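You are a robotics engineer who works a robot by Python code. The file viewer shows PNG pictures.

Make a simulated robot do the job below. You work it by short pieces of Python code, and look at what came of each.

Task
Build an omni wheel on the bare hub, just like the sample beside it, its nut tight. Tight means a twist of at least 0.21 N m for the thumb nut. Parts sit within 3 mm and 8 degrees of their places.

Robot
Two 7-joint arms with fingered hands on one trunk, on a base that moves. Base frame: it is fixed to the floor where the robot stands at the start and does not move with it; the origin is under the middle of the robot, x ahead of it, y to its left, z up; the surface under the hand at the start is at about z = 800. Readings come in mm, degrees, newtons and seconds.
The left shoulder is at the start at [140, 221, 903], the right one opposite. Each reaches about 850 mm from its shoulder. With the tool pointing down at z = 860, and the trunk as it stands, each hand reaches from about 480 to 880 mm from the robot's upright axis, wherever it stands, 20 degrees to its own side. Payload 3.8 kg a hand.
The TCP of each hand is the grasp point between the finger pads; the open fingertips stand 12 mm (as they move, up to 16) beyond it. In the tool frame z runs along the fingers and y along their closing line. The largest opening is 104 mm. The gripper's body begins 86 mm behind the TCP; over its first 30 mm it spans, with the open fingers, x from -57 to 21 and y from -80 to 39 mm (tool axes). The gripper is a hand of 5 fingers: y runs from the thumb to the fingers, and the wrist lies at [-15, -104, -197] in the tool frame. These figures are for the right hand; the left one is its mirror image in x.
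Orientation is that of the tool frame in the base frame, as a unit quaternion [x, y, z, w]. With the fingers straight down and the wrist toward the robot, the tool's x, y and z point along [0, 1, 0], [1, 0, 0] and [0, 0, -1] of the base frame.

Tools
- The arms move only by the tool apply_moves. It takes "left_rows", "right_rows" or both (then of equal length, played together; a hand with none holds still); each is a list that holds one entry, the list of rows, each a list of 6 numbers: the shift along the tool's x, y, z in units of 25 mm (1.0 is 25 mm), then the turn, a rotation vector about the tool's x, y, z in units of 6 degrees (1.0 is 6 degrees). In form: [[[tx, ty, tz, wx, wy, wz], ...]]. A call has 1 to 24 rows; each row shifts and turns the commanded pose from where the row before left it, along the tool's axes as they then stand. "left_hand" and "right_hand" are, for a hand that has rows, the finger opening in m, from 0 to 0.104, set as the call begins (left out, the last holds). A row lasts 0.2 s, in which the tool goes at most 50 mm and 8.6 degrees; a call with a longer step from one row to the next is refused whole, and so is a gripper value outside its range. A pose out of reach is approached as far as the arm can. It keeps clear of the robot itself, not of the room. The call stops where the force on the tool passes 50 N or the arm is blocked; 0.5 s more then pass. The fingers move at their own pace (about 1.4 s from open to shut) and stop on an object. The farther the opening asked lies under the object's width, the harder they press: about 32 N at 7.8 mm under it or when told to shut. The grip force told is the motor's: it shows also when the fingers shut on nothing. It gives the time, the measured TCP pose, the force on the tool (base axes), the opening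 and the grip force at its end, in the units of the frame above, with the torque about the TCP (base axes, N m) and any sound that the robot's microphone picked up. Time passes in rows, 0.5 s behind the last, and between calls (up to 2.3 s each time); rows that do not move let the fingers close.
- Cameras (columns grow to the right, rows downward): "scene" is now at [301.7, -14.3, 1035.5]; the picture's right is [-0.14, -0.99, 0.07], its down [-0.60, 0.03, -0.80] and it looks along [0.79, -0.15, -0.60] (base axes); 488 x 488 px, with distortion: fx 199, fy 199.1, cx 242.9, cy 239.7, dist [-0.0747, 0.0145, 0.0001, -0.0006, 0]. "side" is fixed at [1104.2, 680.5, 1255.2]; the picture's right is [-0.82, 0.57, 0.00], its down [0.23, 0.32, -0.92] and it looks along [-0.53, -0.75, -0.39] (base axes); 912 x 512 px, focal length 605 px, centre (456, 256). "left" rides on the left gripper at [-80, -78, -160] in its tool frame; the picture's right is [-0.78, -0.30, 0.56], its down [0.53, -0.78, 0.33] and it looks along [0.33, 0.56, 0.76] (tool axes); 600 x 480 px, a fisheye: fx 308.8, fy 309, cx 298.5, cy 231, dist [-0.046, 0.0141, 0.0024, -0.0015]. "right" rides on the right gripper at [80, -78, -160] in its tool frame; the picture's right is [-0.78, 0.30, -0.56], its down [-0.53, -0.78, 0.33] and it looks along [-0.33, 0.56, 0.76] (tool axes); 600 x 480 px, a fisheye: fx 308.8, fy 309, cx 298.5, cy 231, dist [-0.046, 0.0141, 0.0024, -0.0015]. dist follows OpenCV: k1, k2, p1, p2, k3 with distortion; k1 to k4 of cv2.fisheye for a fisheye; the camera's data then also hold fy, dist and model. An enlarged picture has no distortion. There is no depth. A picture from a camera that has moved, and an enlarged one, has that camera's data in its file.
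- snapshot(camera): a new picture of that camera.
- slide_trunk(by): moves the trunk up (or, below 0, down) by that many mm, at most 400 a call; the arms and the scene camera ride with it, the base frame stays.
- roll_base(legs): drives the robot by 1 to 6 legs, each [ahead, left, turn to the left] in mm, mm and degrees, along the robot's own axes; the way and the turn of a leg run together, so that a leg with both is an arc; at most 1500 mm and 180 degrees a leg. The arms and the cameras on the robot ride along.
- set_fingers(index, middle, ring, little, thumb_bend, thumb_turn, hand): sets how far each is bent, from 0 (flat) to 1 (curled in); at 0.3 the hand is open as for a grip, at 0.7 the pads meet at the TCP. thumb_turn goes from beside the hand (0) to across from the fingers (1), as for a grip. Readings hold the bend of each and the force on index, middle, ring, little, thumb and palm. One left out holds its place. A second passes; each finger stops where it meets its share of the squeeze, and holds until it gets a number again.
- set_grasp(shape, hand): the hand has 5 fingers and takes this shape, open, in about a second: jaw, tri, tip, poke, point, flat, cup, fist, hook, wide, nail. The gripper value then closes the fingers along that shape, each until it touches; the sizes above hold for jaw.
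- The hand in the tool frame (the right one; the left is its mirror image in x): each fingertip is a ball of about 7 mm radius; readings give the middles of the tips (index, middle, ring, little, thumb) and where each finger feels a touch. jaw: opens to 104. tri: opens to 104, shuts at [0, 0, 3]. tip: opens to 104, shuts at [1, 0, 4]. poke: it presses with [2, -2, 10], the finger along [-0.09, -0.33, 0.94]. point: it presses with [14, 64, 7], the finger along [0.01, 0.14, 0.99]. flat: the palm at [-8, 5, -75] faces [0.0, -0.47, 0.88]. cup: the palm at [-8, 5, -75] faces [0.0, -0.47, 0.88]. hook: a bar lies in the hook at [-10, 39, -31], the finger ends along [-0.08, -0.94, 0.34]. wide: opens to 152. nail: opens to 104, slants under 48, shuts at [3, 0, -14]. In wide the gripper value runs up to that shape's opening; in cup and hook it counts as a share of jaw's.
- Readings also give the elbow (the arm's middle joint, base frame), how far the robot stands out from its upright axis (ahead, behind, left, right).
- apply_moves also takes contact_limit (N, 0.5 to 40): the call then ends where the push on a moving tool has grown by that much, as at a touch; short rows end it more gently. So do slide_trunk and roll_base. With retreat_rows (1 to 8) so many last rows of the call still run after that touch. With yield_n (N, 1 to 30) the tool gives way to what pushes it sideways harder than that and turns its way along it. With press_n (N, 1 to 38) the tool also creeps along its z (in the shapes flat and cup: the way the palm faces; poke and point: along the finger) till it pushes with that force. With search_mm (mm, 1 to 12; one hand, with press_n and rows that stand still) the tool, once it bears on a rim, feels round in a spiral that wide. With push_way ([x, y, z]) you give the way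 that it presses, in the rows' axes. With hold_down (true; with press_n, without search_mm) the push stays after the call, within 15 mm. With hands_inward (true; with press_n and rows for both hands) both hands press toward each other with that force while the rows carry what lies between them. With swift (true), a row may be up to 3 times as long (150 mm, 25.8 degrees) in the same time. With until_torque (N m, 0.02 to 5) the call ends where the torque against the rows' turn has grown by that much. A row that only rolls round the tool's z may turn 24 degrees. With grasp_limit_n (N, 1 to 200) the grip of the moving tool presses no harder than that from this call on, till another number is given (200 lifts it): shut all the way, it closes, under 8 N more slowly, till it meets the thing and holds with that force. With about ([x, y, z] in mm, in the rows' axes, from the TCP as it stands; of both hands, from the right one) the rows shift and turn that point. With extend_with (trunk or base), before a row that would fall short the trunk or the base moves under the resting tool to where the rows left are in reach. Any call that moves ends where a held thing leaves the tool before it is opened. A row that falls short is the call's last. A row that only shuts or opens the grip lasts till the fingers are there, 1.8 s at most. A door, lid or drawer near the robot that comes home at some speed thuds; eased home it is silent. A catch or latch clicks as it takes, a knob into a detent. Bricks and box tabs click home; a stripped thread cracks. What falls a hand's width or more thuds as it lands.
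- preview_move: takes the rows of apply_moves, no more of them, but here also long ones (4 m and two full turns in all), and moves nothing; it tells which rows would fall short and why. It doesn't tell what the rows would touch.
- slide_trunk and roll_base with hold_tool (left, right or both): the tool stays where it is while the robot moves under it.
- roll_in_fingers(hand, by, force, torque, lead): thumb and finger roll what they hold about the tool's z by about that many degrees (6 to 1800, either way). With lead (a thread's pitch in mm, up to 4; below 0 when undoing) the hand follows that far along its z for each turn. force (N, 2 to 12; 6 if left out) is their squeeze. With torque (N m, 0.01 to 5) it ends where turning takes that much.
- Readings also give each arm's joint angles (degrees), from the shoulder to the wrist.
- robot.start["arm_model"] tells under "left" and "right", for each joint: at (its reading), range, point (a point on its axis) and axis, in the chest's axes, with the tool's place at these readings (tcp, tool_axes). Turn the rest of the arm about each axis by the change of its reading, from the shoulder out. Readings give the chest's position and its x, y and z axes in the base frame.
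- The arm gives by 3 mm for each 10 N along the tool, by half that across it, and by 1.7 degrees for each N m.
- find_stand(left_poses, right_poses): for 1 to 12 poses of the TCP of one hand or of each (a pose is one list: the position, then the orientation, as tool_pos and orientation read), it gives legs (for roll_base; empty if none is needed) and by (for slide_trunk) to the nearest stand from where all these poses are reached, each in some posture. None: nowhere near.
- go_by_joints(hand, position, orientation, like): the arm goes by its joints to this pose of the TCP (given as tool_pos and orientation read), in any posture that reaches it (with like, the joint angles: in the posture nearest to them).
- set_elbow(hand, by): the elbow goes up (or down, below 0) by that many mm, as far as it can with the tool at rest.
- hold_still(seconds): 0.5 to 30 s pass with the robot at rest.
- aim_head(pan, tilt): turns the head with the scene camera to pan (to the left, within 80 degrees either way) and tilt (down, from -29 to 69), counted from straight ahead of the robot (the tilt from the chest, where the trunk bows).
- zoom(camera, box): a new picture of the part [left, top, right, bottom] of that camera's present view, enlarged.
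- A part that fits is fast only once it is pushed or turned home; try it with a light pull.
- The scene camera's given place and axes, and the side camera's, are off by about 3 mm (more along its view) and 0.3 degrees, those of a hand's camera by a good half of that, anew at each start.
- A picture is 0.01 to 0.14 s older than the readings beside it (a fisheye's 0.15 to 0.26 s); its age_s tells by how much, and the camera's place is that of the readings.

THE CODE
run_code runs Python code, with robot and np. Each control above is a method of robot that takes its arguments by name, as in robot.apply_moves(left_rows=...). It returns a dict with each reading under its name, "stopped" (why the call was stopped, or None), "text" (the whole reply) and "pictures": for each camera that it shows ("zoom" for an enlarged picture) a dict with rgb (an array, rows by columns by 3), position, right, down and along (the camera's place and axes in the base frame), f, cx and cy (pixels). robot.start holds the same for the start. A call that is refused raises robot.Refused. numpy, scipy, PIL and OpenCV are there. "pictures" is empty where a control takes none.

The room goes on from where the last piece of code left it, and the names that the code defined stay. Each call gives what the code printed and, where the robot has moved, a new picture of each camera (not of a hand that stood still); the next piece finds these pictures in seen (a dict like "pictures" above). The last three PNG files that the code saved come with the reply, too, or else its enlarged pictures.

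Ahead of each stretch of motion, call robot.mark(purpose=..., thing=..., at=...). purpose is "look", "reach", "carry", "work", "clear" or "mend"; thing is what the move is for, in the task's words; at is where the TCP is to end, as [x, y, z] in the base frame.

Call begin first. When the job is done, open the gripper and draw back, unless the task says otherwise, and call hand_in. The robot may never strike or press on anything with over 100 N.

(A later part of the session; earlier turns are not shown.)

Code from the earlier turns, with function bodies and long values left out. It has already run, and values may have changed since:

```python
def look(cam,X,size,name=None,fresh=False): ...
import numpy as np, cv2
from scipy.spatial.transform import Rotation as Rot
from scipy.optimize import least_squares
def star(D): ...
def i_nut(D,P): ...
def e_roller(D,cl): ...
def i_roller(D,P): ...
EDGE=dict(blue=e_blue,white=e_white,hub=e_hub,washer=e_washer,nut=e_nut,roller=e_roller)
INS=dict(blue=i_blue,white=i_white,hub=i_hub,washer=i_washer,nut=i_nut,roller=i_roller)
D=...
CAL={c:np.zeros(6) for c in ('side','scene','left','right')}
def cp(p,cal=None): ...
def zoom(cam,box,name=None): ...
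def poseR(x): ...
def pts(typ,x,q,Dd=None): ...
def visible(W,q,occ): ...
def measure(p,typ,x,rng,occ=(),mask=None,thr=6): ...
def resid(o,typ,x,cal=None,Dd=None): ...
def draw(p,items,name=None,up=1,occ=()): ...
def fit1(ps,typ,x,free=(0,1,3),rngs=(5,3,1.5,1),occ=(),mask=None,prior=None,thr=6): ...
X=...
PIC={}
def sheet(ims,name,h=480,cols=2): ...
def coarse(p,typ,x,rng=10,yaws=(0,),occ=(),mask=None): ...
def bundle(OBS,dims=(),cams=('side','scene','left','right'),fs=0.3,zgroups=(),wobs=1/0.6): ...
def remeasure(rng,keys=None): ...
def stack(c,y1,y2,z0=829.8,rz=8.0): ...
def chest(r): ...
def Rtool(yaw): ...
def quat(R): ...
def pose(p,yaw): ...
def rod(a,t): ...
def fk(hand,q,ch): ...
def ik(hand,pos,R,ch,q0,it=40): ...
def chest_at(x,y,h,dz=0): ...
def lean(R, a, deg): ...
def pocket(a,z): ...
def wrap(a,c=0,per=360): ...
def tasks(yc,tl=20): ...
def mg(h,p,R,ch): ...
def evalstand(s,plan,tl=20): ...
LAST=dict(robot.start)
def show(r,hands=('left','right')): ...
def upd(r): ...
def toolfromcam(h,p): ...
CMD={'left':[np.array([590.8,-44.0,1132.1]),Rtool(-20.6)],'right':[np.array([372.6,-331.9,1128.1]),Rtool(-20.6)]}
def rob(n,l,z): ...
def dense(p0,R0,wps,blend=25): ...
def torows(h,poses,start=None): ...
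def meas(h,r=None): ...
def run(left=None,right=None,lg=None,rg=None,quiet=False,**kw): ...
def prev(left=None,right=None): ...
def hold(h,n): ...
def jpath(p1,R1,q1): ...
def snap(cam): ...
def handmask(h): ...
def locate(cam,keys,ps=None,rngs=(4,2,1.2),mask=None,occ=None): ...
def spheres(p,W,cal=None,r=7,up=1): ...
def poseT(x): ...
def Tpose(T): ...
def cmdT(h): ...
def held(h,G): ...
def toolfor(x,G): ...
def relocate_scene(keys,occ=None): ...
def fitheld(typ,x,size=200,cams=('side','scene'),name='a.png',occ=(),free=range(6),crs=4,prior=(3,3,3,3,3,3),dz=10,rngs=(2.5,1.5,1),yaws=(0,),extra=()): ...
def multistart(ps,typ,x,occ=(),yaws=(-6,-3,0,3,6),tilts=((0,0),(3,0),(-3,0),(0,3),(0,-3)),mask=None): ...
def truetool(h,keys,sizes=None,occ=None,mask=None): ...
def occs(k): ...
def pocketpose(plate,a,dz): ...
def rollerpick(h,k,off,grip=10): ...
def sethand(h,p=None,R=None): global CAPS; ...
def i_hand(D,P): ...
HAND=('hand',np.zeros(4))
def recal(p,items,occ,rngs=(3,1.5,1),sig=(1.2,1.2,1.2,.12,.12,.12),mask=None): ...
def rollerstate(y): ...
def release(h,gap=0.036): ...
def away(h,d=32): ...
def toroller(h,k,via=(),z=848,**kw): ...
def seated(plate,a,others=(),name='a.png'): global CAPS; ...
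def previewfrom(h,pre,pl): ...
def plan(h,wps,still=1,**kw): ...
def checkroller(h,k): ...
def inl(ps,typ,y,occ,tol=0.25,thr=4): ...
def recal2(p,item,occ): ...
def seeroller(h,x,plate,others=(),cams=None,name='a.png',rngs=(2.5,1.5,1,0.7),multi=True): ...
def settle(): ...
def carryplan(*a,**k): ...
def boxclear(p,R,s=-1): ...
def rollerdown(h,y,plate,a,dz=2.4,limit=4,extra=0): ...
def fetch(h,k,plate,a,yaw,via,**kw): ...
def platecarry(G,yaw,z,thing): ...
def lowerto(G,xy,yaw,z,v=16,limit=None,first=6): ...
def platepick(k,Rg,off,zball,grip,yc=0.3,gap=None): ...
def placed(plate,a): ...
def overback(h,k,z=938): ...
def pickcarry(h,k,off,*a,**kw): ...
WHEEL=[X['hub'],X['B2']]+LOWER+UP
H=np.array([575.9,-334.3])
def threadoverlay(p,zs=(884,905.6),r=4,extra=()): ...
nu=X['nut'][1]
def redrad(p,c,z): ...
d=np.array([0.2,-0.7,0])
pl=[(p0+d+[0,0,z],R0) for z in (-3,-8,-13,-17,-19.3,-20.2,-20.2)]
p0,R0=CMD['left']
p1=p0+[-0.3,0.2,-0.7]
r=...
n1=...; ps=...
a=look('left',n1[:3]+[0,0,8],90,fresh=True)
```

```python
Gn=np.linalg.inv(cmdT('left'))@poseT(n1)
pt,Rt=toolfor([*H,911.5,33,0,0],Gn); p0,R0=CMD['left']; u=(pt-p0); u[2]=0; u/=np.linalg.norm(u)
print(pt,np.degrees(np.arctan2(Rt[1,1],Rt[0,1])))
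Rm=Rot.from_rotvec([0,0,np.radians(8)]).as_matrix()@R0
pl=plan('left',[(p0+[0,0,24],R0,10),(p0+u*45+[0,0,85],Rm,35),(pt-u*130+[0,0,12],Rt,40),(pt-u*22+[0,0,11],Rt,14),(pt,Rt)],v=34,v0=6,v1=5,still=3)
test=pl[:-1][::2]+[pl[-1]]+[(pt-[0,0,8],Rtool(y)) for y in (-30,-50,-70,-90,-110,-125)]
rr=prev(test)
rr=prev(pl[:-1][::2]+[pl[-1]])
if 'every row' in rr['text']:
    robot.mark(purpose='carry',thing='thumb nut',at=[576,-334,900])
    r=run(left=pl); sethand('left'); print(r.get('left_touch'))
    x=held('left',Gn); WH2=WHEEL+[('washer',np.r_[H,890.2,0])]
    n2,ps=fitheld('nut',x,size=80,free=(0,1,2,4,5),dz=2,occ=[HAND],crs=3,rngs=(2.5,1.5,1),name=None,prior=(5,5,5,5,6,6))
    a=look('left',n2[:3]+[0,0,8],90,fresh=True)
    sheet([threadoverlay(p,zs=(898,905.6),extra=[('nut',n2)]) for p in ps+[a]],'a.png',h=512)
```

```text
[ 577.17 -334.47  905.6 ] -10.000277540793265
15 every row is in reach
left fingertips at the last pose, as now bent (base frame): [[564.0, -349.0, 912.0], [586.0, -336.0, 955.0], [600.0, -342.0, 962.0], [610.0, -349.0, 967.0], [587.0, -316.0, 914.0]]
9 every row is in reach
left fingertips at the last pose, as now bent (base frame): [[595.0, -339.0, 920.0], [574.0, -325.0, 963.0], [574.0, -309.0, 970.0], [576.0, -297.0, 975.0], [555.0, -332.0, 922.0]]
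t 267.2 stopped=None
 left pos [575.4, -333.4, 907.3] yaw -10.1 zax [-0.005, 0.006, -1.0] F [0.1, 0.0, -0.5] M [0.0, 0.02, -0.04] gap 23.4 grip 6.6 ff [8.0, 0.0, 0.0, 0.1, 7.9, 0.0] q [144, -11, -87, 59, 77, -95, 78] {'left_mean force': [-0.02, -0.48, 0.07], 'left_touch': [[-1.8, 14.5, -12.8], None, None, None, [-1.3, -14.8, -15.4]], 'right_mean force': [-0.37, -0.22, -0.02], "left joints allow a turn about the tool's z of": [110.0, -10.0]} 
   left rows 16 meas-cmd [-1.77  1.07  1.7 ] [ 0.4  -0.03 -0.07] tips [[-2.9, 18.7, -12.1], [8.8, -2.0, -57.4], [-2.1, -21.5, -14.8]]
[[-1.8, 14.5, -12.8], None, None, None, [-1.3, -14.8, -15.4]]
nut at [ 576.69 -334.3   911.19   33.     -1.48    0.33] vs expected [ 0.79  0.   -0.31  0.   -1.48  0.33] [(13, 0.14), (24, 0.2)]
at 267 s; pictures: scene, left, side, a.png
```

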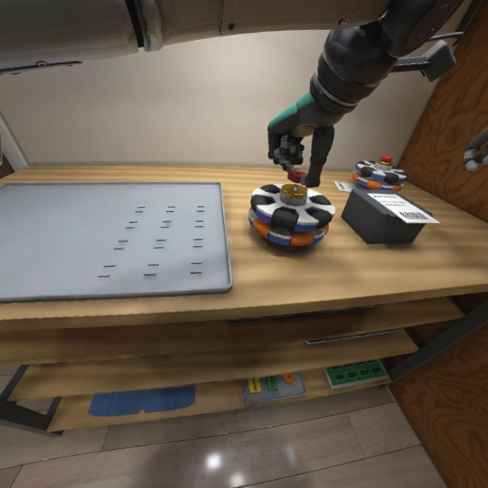

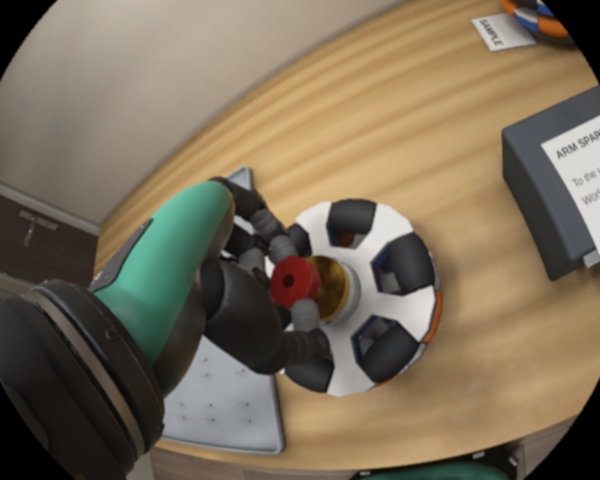

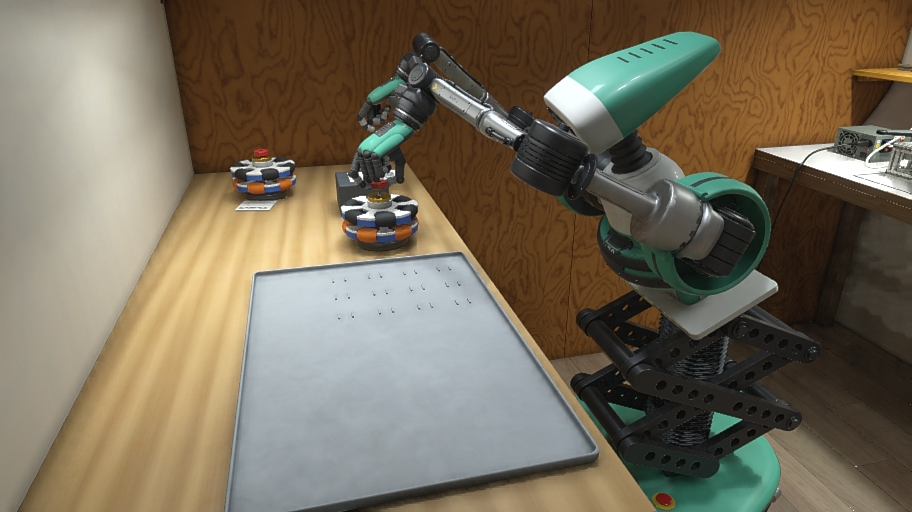

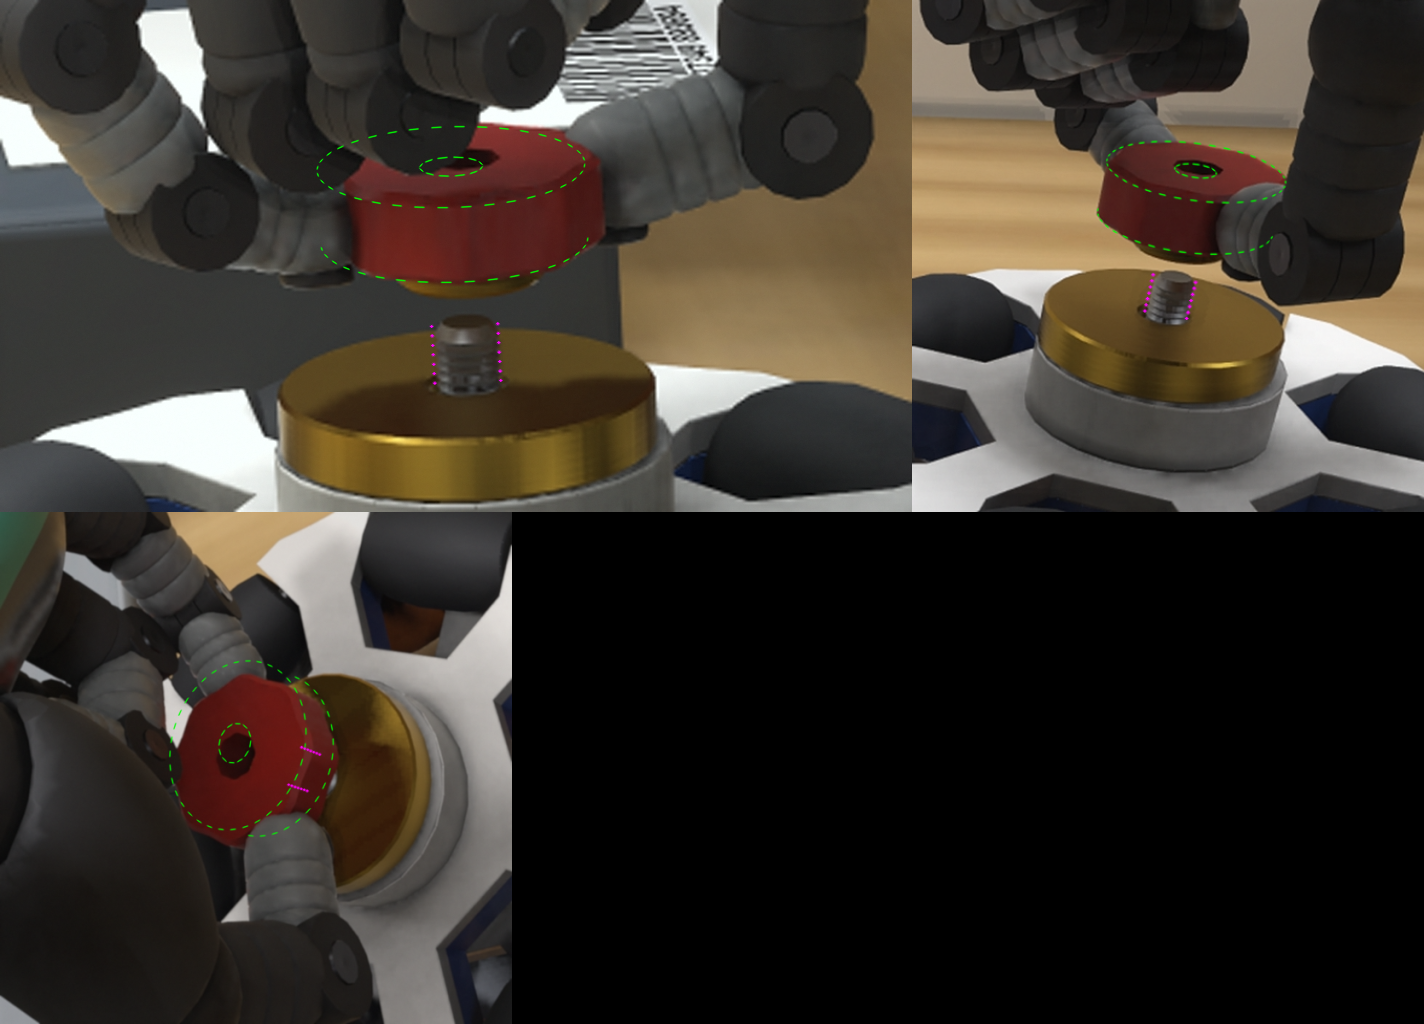

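```python
print({k:v for k,v in D.items() if k.startswith('n')}); print(list(D.keys()))
P_,T_=EDGE['nut'](D,np.array([300,0,200.])); print(P_.shape, np.unique(np.c_[np.hypot(P_[:,0],P_[:,1]),P_[:,2]].round(2),axis=0))
ps=[look('side',np.r_[H,913],55),look('scene',np.r_[H,913],62)]
sheet([threadoverlay(p,zs=(898,928),r=0) for p in ps],'a.png',h=640)
```

```text
{'nR': np.float64(16.05971740333385), 'nH': np.float64(14.200588507745287), 'nz': np.float64(4.854088678704326), 'nr': np.float64(3.7153590477776293)}
['a', 'w', 'h', 'uo', 's1', 's2', 'sv', 'rt', 'tt', 'T', 'AF', 'BH', 'SQ', 'wT', 'wH', 'wAF', 'wR', 'hq', 'hz1', 'hz2', 'hz3', 'hz4', 'hR1', 'hR2', 'hr', 'aR', 'aT', 'ar', 'nR', 'nH', 'nz', 'nr', 'rL', 'rR', 'rRe', 'pL', 'pr']
(84, 3) [[ 3.72 14.2 ]
 [16.06  4.85]
 [16.06 14.2 ]]
(D, P)
at 267 s; pictures: a.png
```

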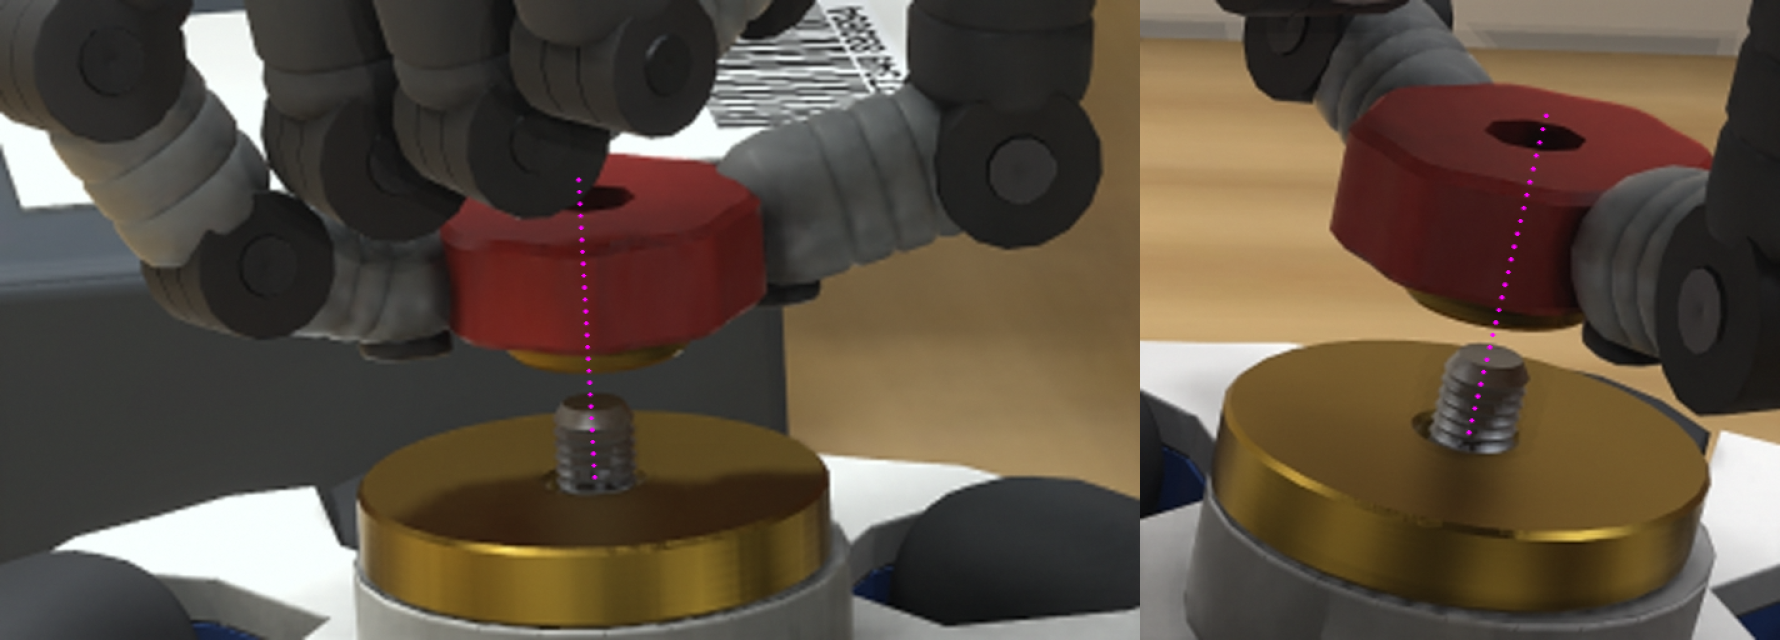

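```python
D.update(n8R=16.2,n8a=0.5,n8z0=4.6,n8z1=13.4,n8H=14.3,n8c=0.9,n8b=9.3,n8h=4.25)
def e_nut8(D,cl):
    th=np.radians(np.arange(0,360,5.625)+2.8); P=[];T=[]
    def ring(r,dr,z):
        P.append(np.c_[r*np.cos(th),r*np.sin(th),np.full(len(th),z)]); t=np.c_[dr*np.cos(th)-r*np.sin(th),dr*np.sin(th)+r*np.cos(th),0*th]; T.append(t/np.linalg.norm(t,axis=1)[:,None])
    r=D['n8R']+D['n8a']*np.cos(8*th); dr=-8*D['n8a']*np.sin(8*th)
    ring(r,dr,D['n8z0']); ring(r-D['n8c'],dr,D['n8H']); ring(D['n8b']+0*th,0*th,0)
    th=th[::3]; ring(D['n8h']+0*th,0*th,D['n8H'])
    return np.vstack(P),np.vstack(T)
def i_nut8(D,P):
    r=np.hypot(P[...,0],P[...,1]); z=P[...,2]; R=D['n8R']+D['n8a']*np.cos(8*np.arctan2(P[...,1],P[...,0]))
    return ((r<R-.3)&(z>D['n8z0']+.2)&(z<D['n8H']-.3)&(r<R-.3-(z-D['n8z1']).clip(0))&(r>D['n8h']+.2))|((r<D['n8b']-.3)&(z>.2)&(z<5))
EDGE['nut8']=e_nut8; INS['nut8']=i_nut8
snap('left'); pL=look('left',np.r_[H,918],90)
x=np.r_[H+[-0.16,1.6],911.2,-20.3+33,0,0]
n2,i=fit1(ps,'nut8',x,free=(0,1,2,3,4,5),rngs=(1.2,1,.8),occ=[HAND],prior=(3,3,3,5,3,3)); print(n2,i)
sheet([draw(p,[('nut8',n2)]) for p in ps],'a.png',h=640)
```

```text
[ 574.82 -334.19  912.01    9.     -3.64    2.96] (120, 0.1)
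at 267 s; pictures: a.png
```

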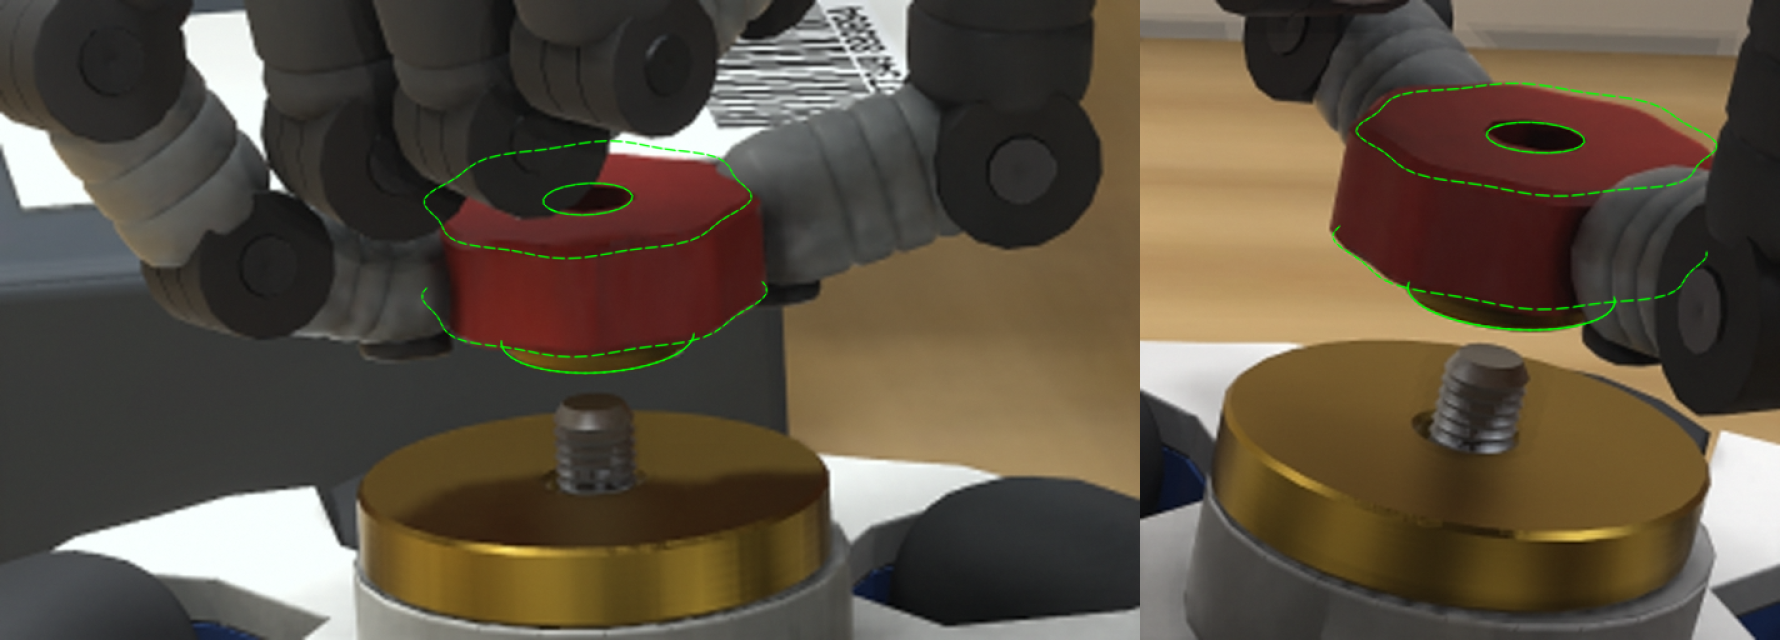

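```python
print(type(PIC), {k:[q['cam'] for q in v] for k,v in PIC.items() if 'nut' in str(k)} if isinstance(PIC,dict) else len(PIC))
old=[p for p in PIC['nut']]
names=['n8R','n8a','n8z0','n8H','n8c','n8b','n8h']
x=np.r_[nu[:3],-20.3,0,0]
for rg in (1.2,.9,.7):
    ob=[o for o in (measure(p,'nut8',x,rg) for p in old) if o is not None]
    d0=np.array([D[k] for k in names])
    def f(v):
        Dd=dict(D); Dd.update(zip(names,v[3:])); y=x.copy(); y[[0,1,3]]=v[:3]
        return np.concatenate([resid(o,'nut8',y,None,Dd) for o in ob]+[(v[3:]-d0)*.2])
    s=least_squares(f,np.r_[x[[0,1,3]],d0],loss='cauchy',f_scale=rg/4); x[[0,1,3]]=s.x[:3]; D.update(zip(names,s.x[3:]))
print(x,{k:round(D[k],2) for k in names})
sheet([draw(p,[('nut8',x)]) for p in old],'a.png',h=512)
```

```text
<class 'dict'> {'nut': ['side', 'scene', 'left', 'right']}
[ 812.1  -208.33  804.    -20.55    0.      0.  ] {'n8R': np.float64(15.82), 'n8a': np.float64(0.49), 'n8z0': np.float64(4.85), 'n8H': np.float64(14.04), 'n8c': np.float64(-0.11), 'n8b': np.float64(8.47), 'n8h': np.float64(3.44)}
at 267 s; pictures: a.png
```

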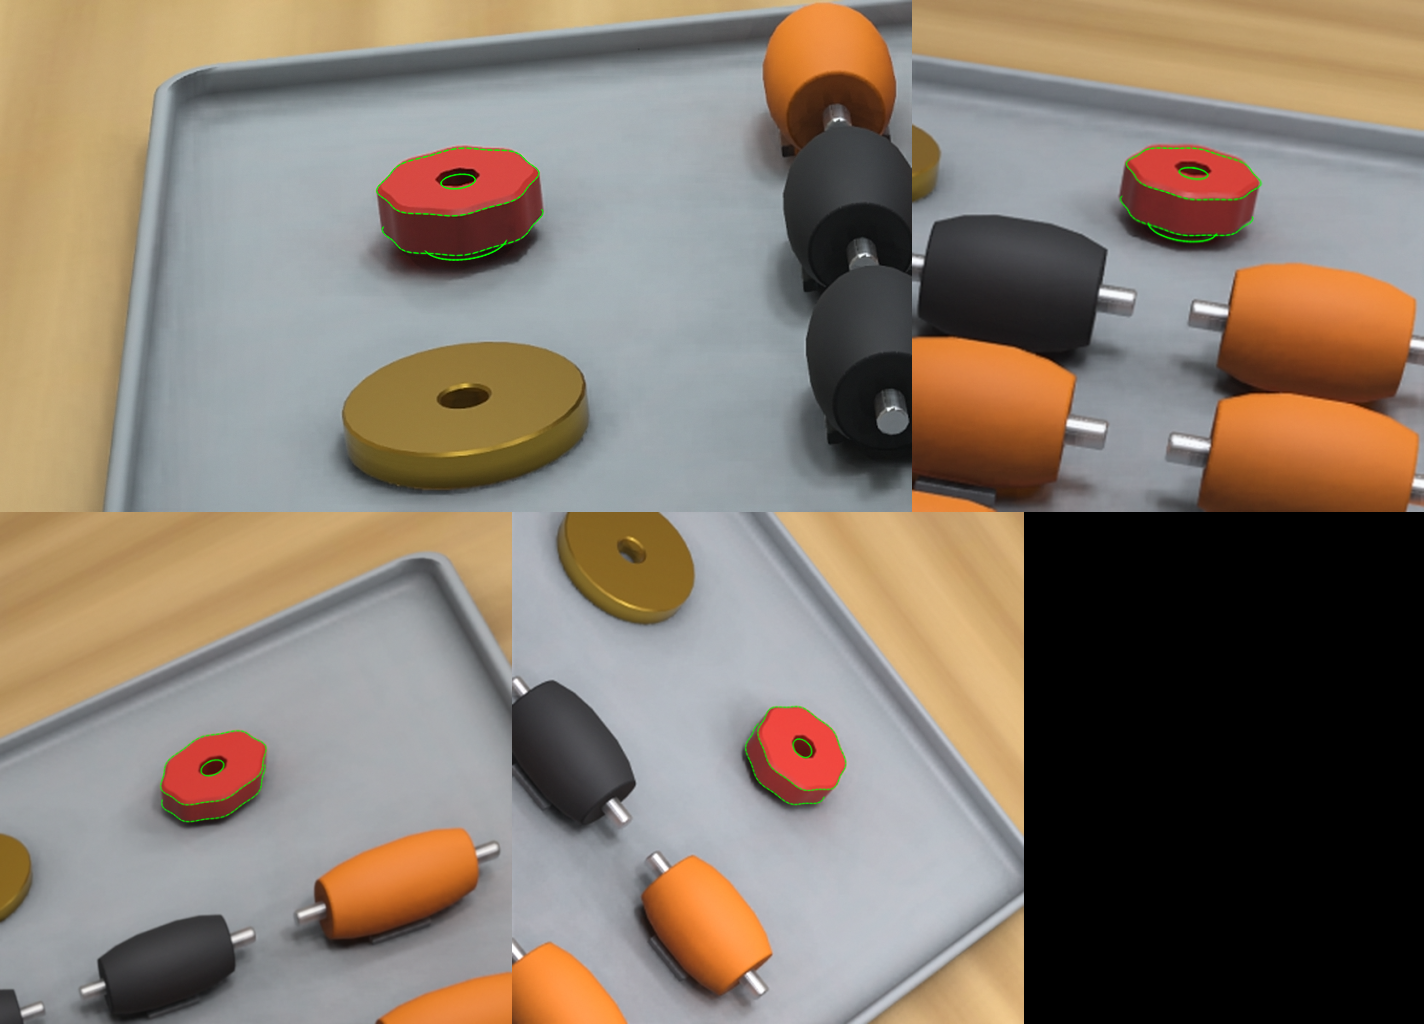

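```python
D.update(n8h=4.15,n8c=0.0,n8R=15.9,n8z1=14.0,n8T=15.0)
def e_nut8(D,cl):
    th=np.radians(np.arange(0,360,5.625)+2.8); P=[];T=[]
    def ring(th,r,dr,z):
        P.append(np.c_[r*np.cos(th),r*np.sin(th),z+0*th]); t=np.c_[dr*np.cos(th)-r*np.sin(th),dr*np.sin(th)+r*np.cos(th),0*th]; T.append(t/np.linalg.norm(t,axis=1)[:,None])
    r=D['n8R']+D['n8a']*np.cos(8*th); dr=-8*D['n8a']*np.sin(8*th)
    az=np.arctan2(cl[1],cl[0]); far=np.clip(-np.cos(th-az)*2,0,1)
    ring(th,r,dr,D['n8z0']); ring(th,r-.9*far,dr,D['n8H']+far*(D['n8T']-D['n8H'])); ring(th,D['n8b']+0*th,0*th,0)
    t2=th[::3]; ring(t2,D['n8h']+0*t2,0*t2,D['n8T'])
    return np.vstack(P),np.vstack(T)
EDGE['nut8']=e_nut8
x=np.r_[H+[-0.16,1.6],911.3,10,0,0]
n2,i=fit1(ps,'nut8',x,free=(0,1,2,3,4,5),rngs=(1.0,.8,.7),occ=[HAND],prior=(3,3,3,5,2,2)); print(n2,i)
X['W2_']=X['W2']
try:
    pT,RT,c_,pp=truetool('left',['W2'],occ=[HAND]+WHEEL+[('washer',np.r_[H,890.2,0]),('nut8',n2)])
    c0=CAL['left'].copy(); CAL['left']=c_
    n3,i=fit1(ps+[pL],'nut8',n2,free=(0,1,2,3,4,5),rngs=(1.5,1,.7),occ=[HAND],prior=(3,3,3,5,3,3)); print(n3,i)
    ims=[draw(p,[('nut8',n3),('washer',np.r_[H,890.2,0])]) for p in ps+[pL]]; CAL['left']=c0
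    sheet(ims,'a.png',h=600)
except Exception as e: print('err',e); sheet([draw(p,[('nut8',n2)]) for p in ps],'a.png',h=640)
del X['W2_']
```

```text
[ 575.44 -333.42  911.5    10.68   -0.87    0.87] (118, 0.08)
left true-cmd [-0.11  2.45  2.41] [ 0.15 -0.16  0.04] fit 137 0.14
[ 575.23 -333.02  911.6    11.03   -0.78    1.38] (173, 0.1)
at 267 s; pictures: a.png
```

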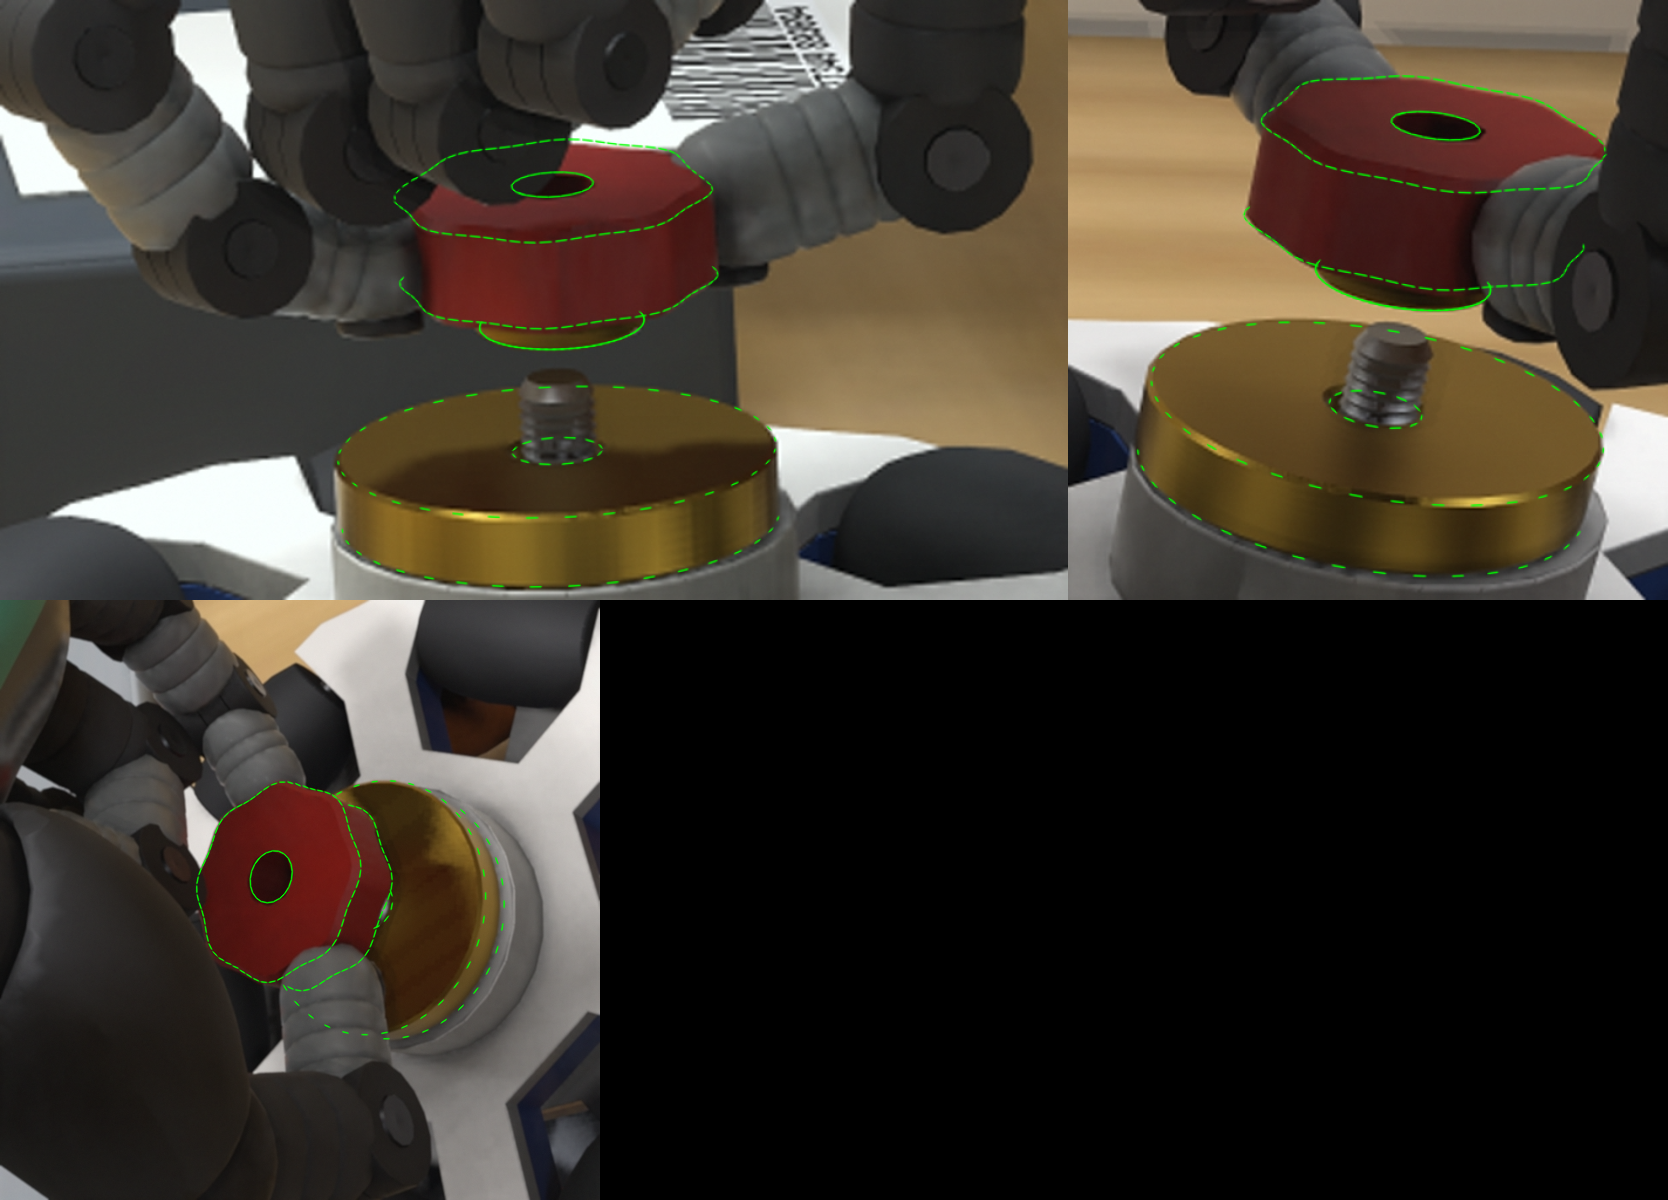

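```python
H=np.array([575.78,-334.5]); nn=(n2+n3)/2
p0,R0=CMD['left']; d=np.r_[H-nn[:2],907.2-nn[2]]
r=run(left=[(p0+d*[.8,.8,.4],R0),(p0+d,R0),(p0+d,R0),(p0+d,R0)]); sethand('left')
def fitnut(x,name='a.png',left=True,size=58,free=(0,1,2,3,4,5),rngs=(1.5,1,.7),yaws=None):
    for c in ('side','scene'): snap(c)
    c3=np.r_[x[:2],x[2]+3]; ps=[look('side',c3,size),look('scene',c3,size*1.12)]; c0=CAL['left'].copy(); wsh=('washer',np.r_[H,890.2,0])
    if left:
        _,_,c_,_=truetool('left',['W2'],occ=[HAND]+WHEEL+[wsh,('nut8',x)]); ps.append(look('left',c3+[0,0,5],85)); CAL['left']=c_
    try:
        best=None
        for dy in (yaws or (0,)):
            y=np.array(x,float); y[3]+=dy
            y,i=fit1(ps,'nut8',y,free=free,rngs=rngs,occ=[HAND,wsh],prior=[(3,3,3,20,3,3)[k] for k in free])
            e=np.concatenate([abs(resid(o,'nut8',y)) for o in [measure(p,'nut8',y,.8,[HAND,wsh]) for p in ps] if o is not None]); sc=np.exp(-(e/.2)**2).sum()
            if best is None or sc>best[0]: best=(sc,y,i)
        sc,y,i=best; print('nut',y,'score',round(sc,1),i)
        sheet([draw(p,[('nut8',y),wsh],occ=[HAND]) for p in ps],name,h=512)
    finally: CAL['left']=c0
    return y,ps
n4,ps=fitnut(np.r_[nn[:3]+d,nn[3:]])
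```

```text
t 268.1 stopped=None
 left pos [575.7, -335.0, 903.7] yaw -10.1 zax [-0.005, 0.006, -1.0] F [-0.5, 0.0, -0.3] M [-0.02, -0.02, 0.01] gap 23.4 grip 7.0 ff [8.0, 0.1, 0.0, 0.0, 7.9, 0.1] q [144, -11, -87, 58, 76, -95, 78] {'left_mean force': [-0.07, 0.25, -0.21], 'left_touch': [[-1.3, 14.5, -13.2], None, None, None, [-2.3, -15.6, -15.5]], 'right_mean force': [0.13, 0.11, -0.22], "left joints allow a turn about the tool's z of": [110.0, -10.0]} 
   left rows 4 meas-cmd [-1.91  0.75  2.46] [ 0.4  -0.03 -0.07] tips [[-2.9, 18.7, -12.1], [8.8, -2.0, -57.4], [-2.1, -21.5, -14.8]]
left true-cmd [-0.02  1.28  2.69] [ 0.18 -0.15  0.03] fit 133 0.13
nut [ 575.77 -335.24  907.66   12.43   -0.29    1.  ] score 107.0 (170, 0.09)
at 268 s; pictures: scene, left, side, a.png
```

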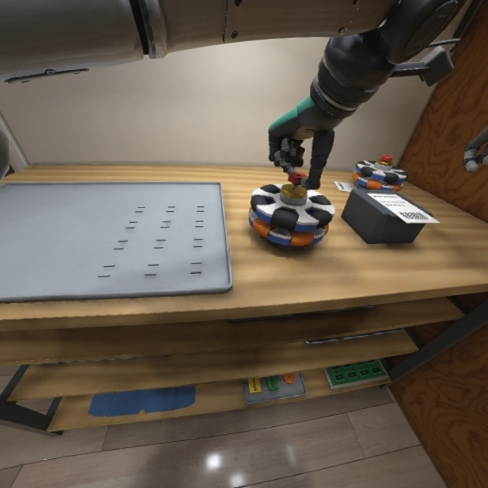

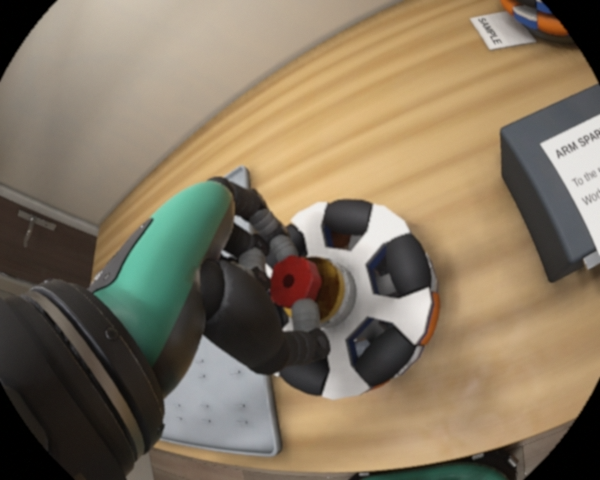

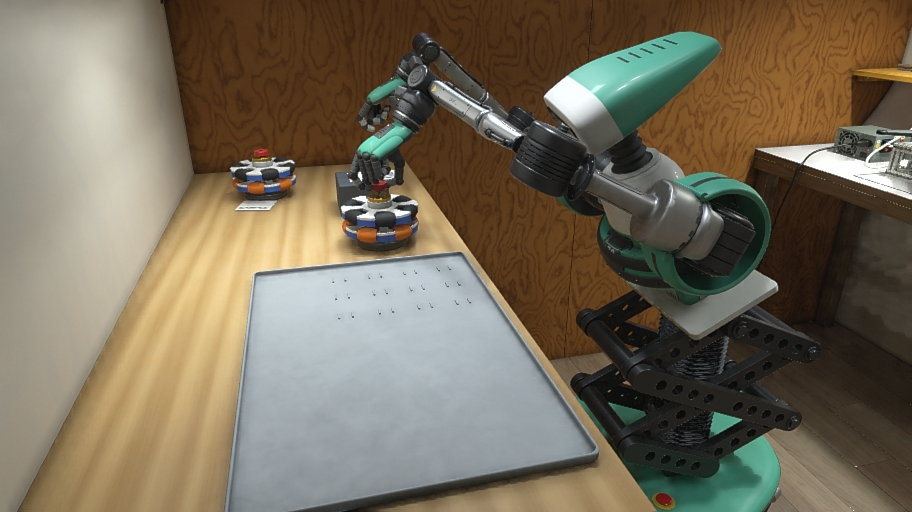

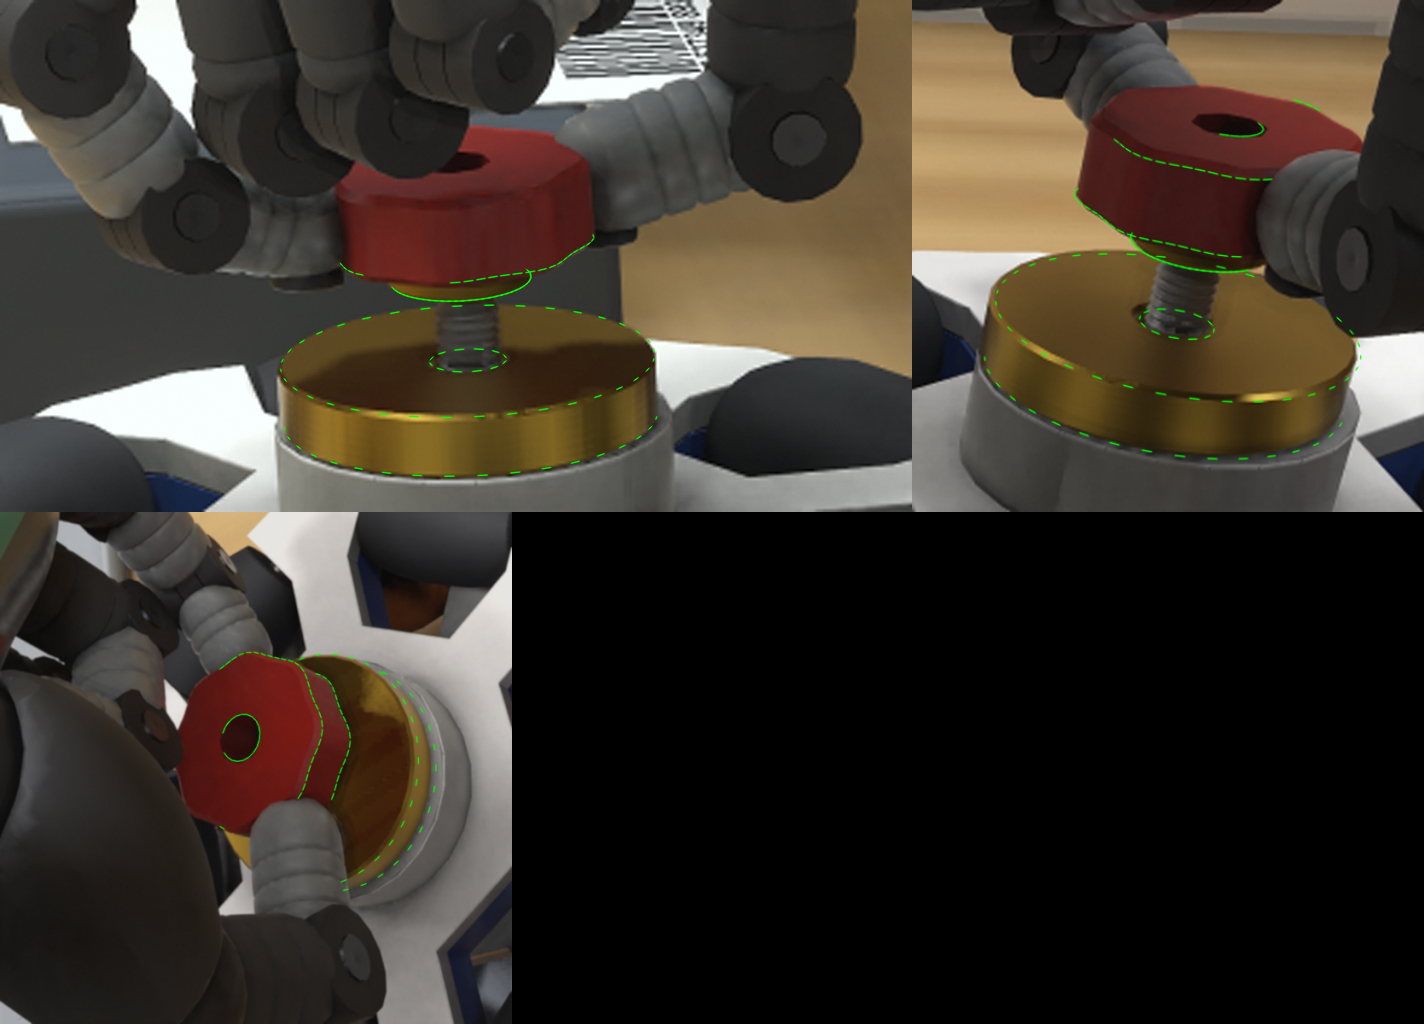

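```python
p0,R0=CMD['left']; d=np.array([0,0.6,-1.8])
robot.mark(purpose='work',thing='thumb nut',at=[576,-334,892])
rows=torows('left',[(p0+d*[1,1,.4],R0),(p0+d,R0)])+[[0]*6]*5
r=run(left=[(p0+d*[1,1,.4],R0),(p0+d,R0)],quiet=True)
r=upd(robot.apply_moves(left_rows=[[[0]*6]*6],press_n=3)); show(r,['left']); print(r['left_fingertips'])
CMD['left'][0]=np.r_[CMD['left'][0][:2],r['left_tool_pos'][2]-2.3]; sethand('left')
n5,ps=fitnut(np.r_[H,n4[2]+r['left_tool_pos'][2]-903.7,n4[3:]])
```

```text
t 270.2 stopped=None
 left pos [576.8, -333.3, 897.8] yaw -10.0 zax [-0.001, 0.002, -1.0] F [-1.2, 0.2, 4.0] M [0.02, -0.05, 0.01] gap 23.9 grip 7.1 ff [8.7, 0.0, 0.1, 0.0, 9.9, 0.0] q [143, -11, -87, 60, 76, -95, 79] {'left_mean force': [-0.61, 0.05, 1.13], 'left_touch': [[-1.8, 13.6, -13.7], None, None, None, [-1.9, -15.8, -15.3]], 'right_mean force': [0.17, 0.09, 0.35], "left joints allow a turn about the tool's z of": [110.0, -20.0]} 
[[-2.8, 19.4, -14.0], [8.8, -2.0, -57.4], [25.0, -5.1, -66.3], [37.1, -5.2, -70.8], [-2.1, -21.5, -14.8]]
left true-cmd [-0.07  1.78  3.03] [ 0.08 -0.27  0.06] fit 132 0.15
nut [ 575.77 -334.12  903.11   12.4    -0.39   -0.47] score 98.8 (145, 0.07)
at 270 s; pictures: scene, left, side, a.png
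```

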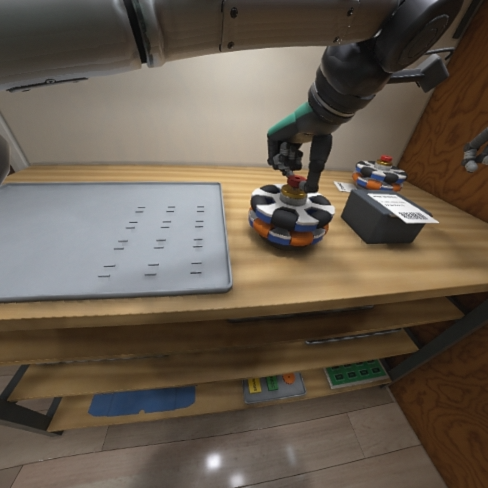

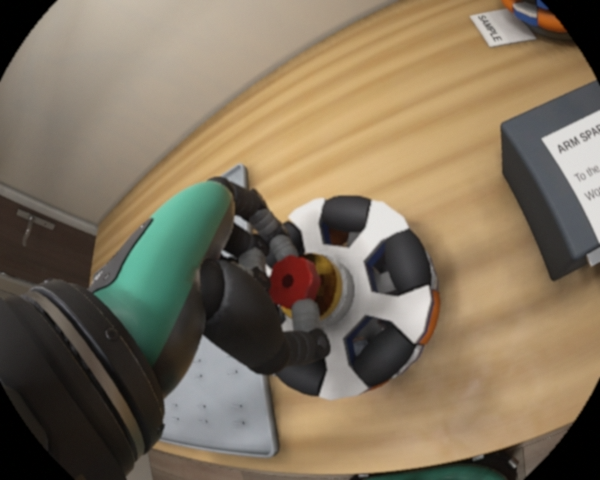

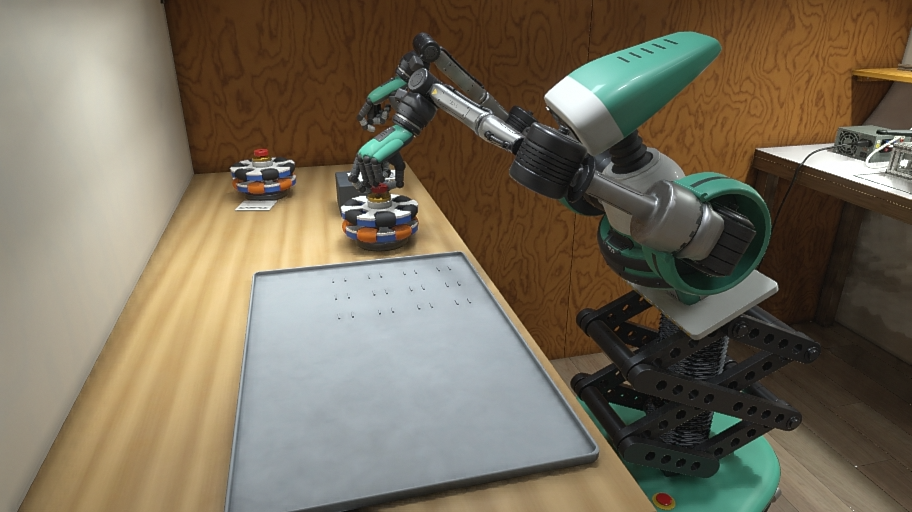

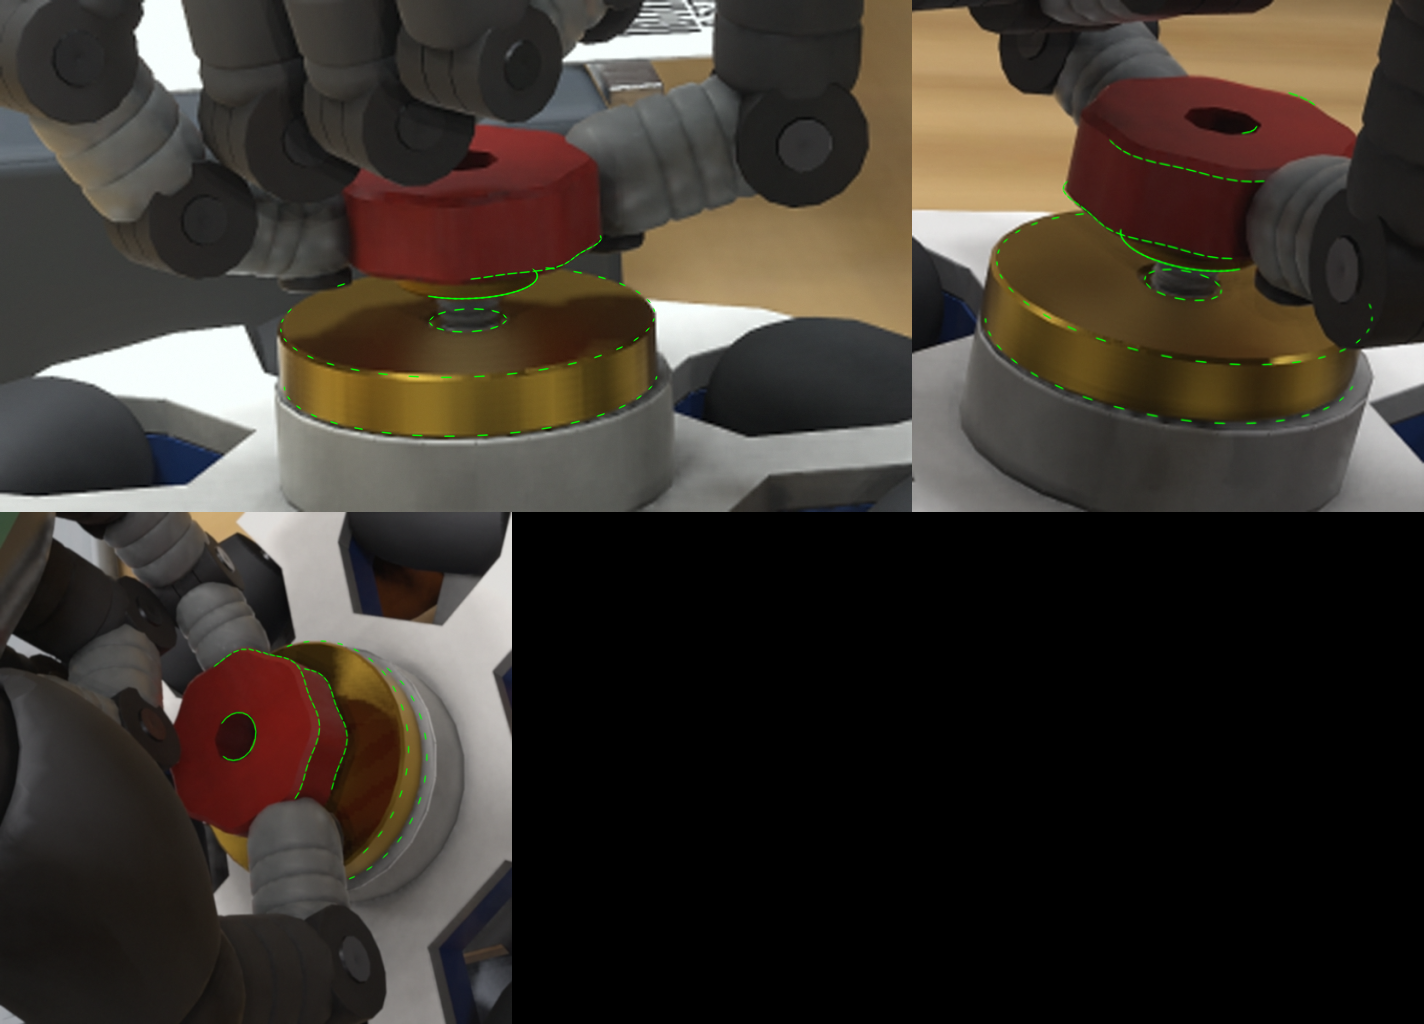

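```python
ab=np.array([-1.6,-1.3,0]); ang=[6,10,12,12,12,8,4]
r=upd(robot.apply_moves(left_rows=[[[0,0,0,0,0,a_/6] for a_ in ang]+[[0]*6]*2],press_n=3,about=ab.tolist(),until_torque=0.15)); show(r,['left']); print(r['left_fingertips'])
p0,R0=CMD['left']; yw=np.degrees(np.arctan2(meas('left')[1][1,1],meas('left')[1][0,1])); R1_=Rtool(yw)
CMD['left']=[p0+R0@ab-R1_@ab,R1_]; sethand('left')
n6,ps=fitnut(np.r_[H,n5[2]-.2,n5[3]+yw+10,0,0],yaws=(-8,0,8))
```

```text
t 272.2 stopped=None
 left pos [576.9, -334.3, 898.2] yaw -73.8 zax [-0.002, -0.0, -1.0] F [-0.4, 0.9, 2.2] M [-0.02, 0.01, 0.02] gap 24.0 grip 6.8 ff [7.7, 0.0, 0.1, 0.1, 9.7, 0.0] q [130, 3, -73, 68, 86, -75, 14] {'left_mean force': [-1.22, 2.12, 2.83], 'left_touch': [[-2.2, 13.8, -13.5], None, None, None, [-2.6, -15.6, -15.1]], 'right_mean force': [-0.04, 0.3, -0.08], "left joints allow a turn about the tool's z of": [50.0, -80.0]} 
[[-1.3, 18.2, -14.3], [8.8, -2.0, -57.4], [25.0, -5.1, -66.3], [37.1, -5.2, -70.8], [-2.1, -21.5, -14.8]]
left true-cmd [-0.58  1.49  3.12] [-0.37  0.43  0.22] fit 133 0.13
nut [ 575.87 -334.22  902.85  -50.31   -0.51   -0.23] score 134.4 (203, 0.08)
at 272 s; pictures: scene, left, side, a.png
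```

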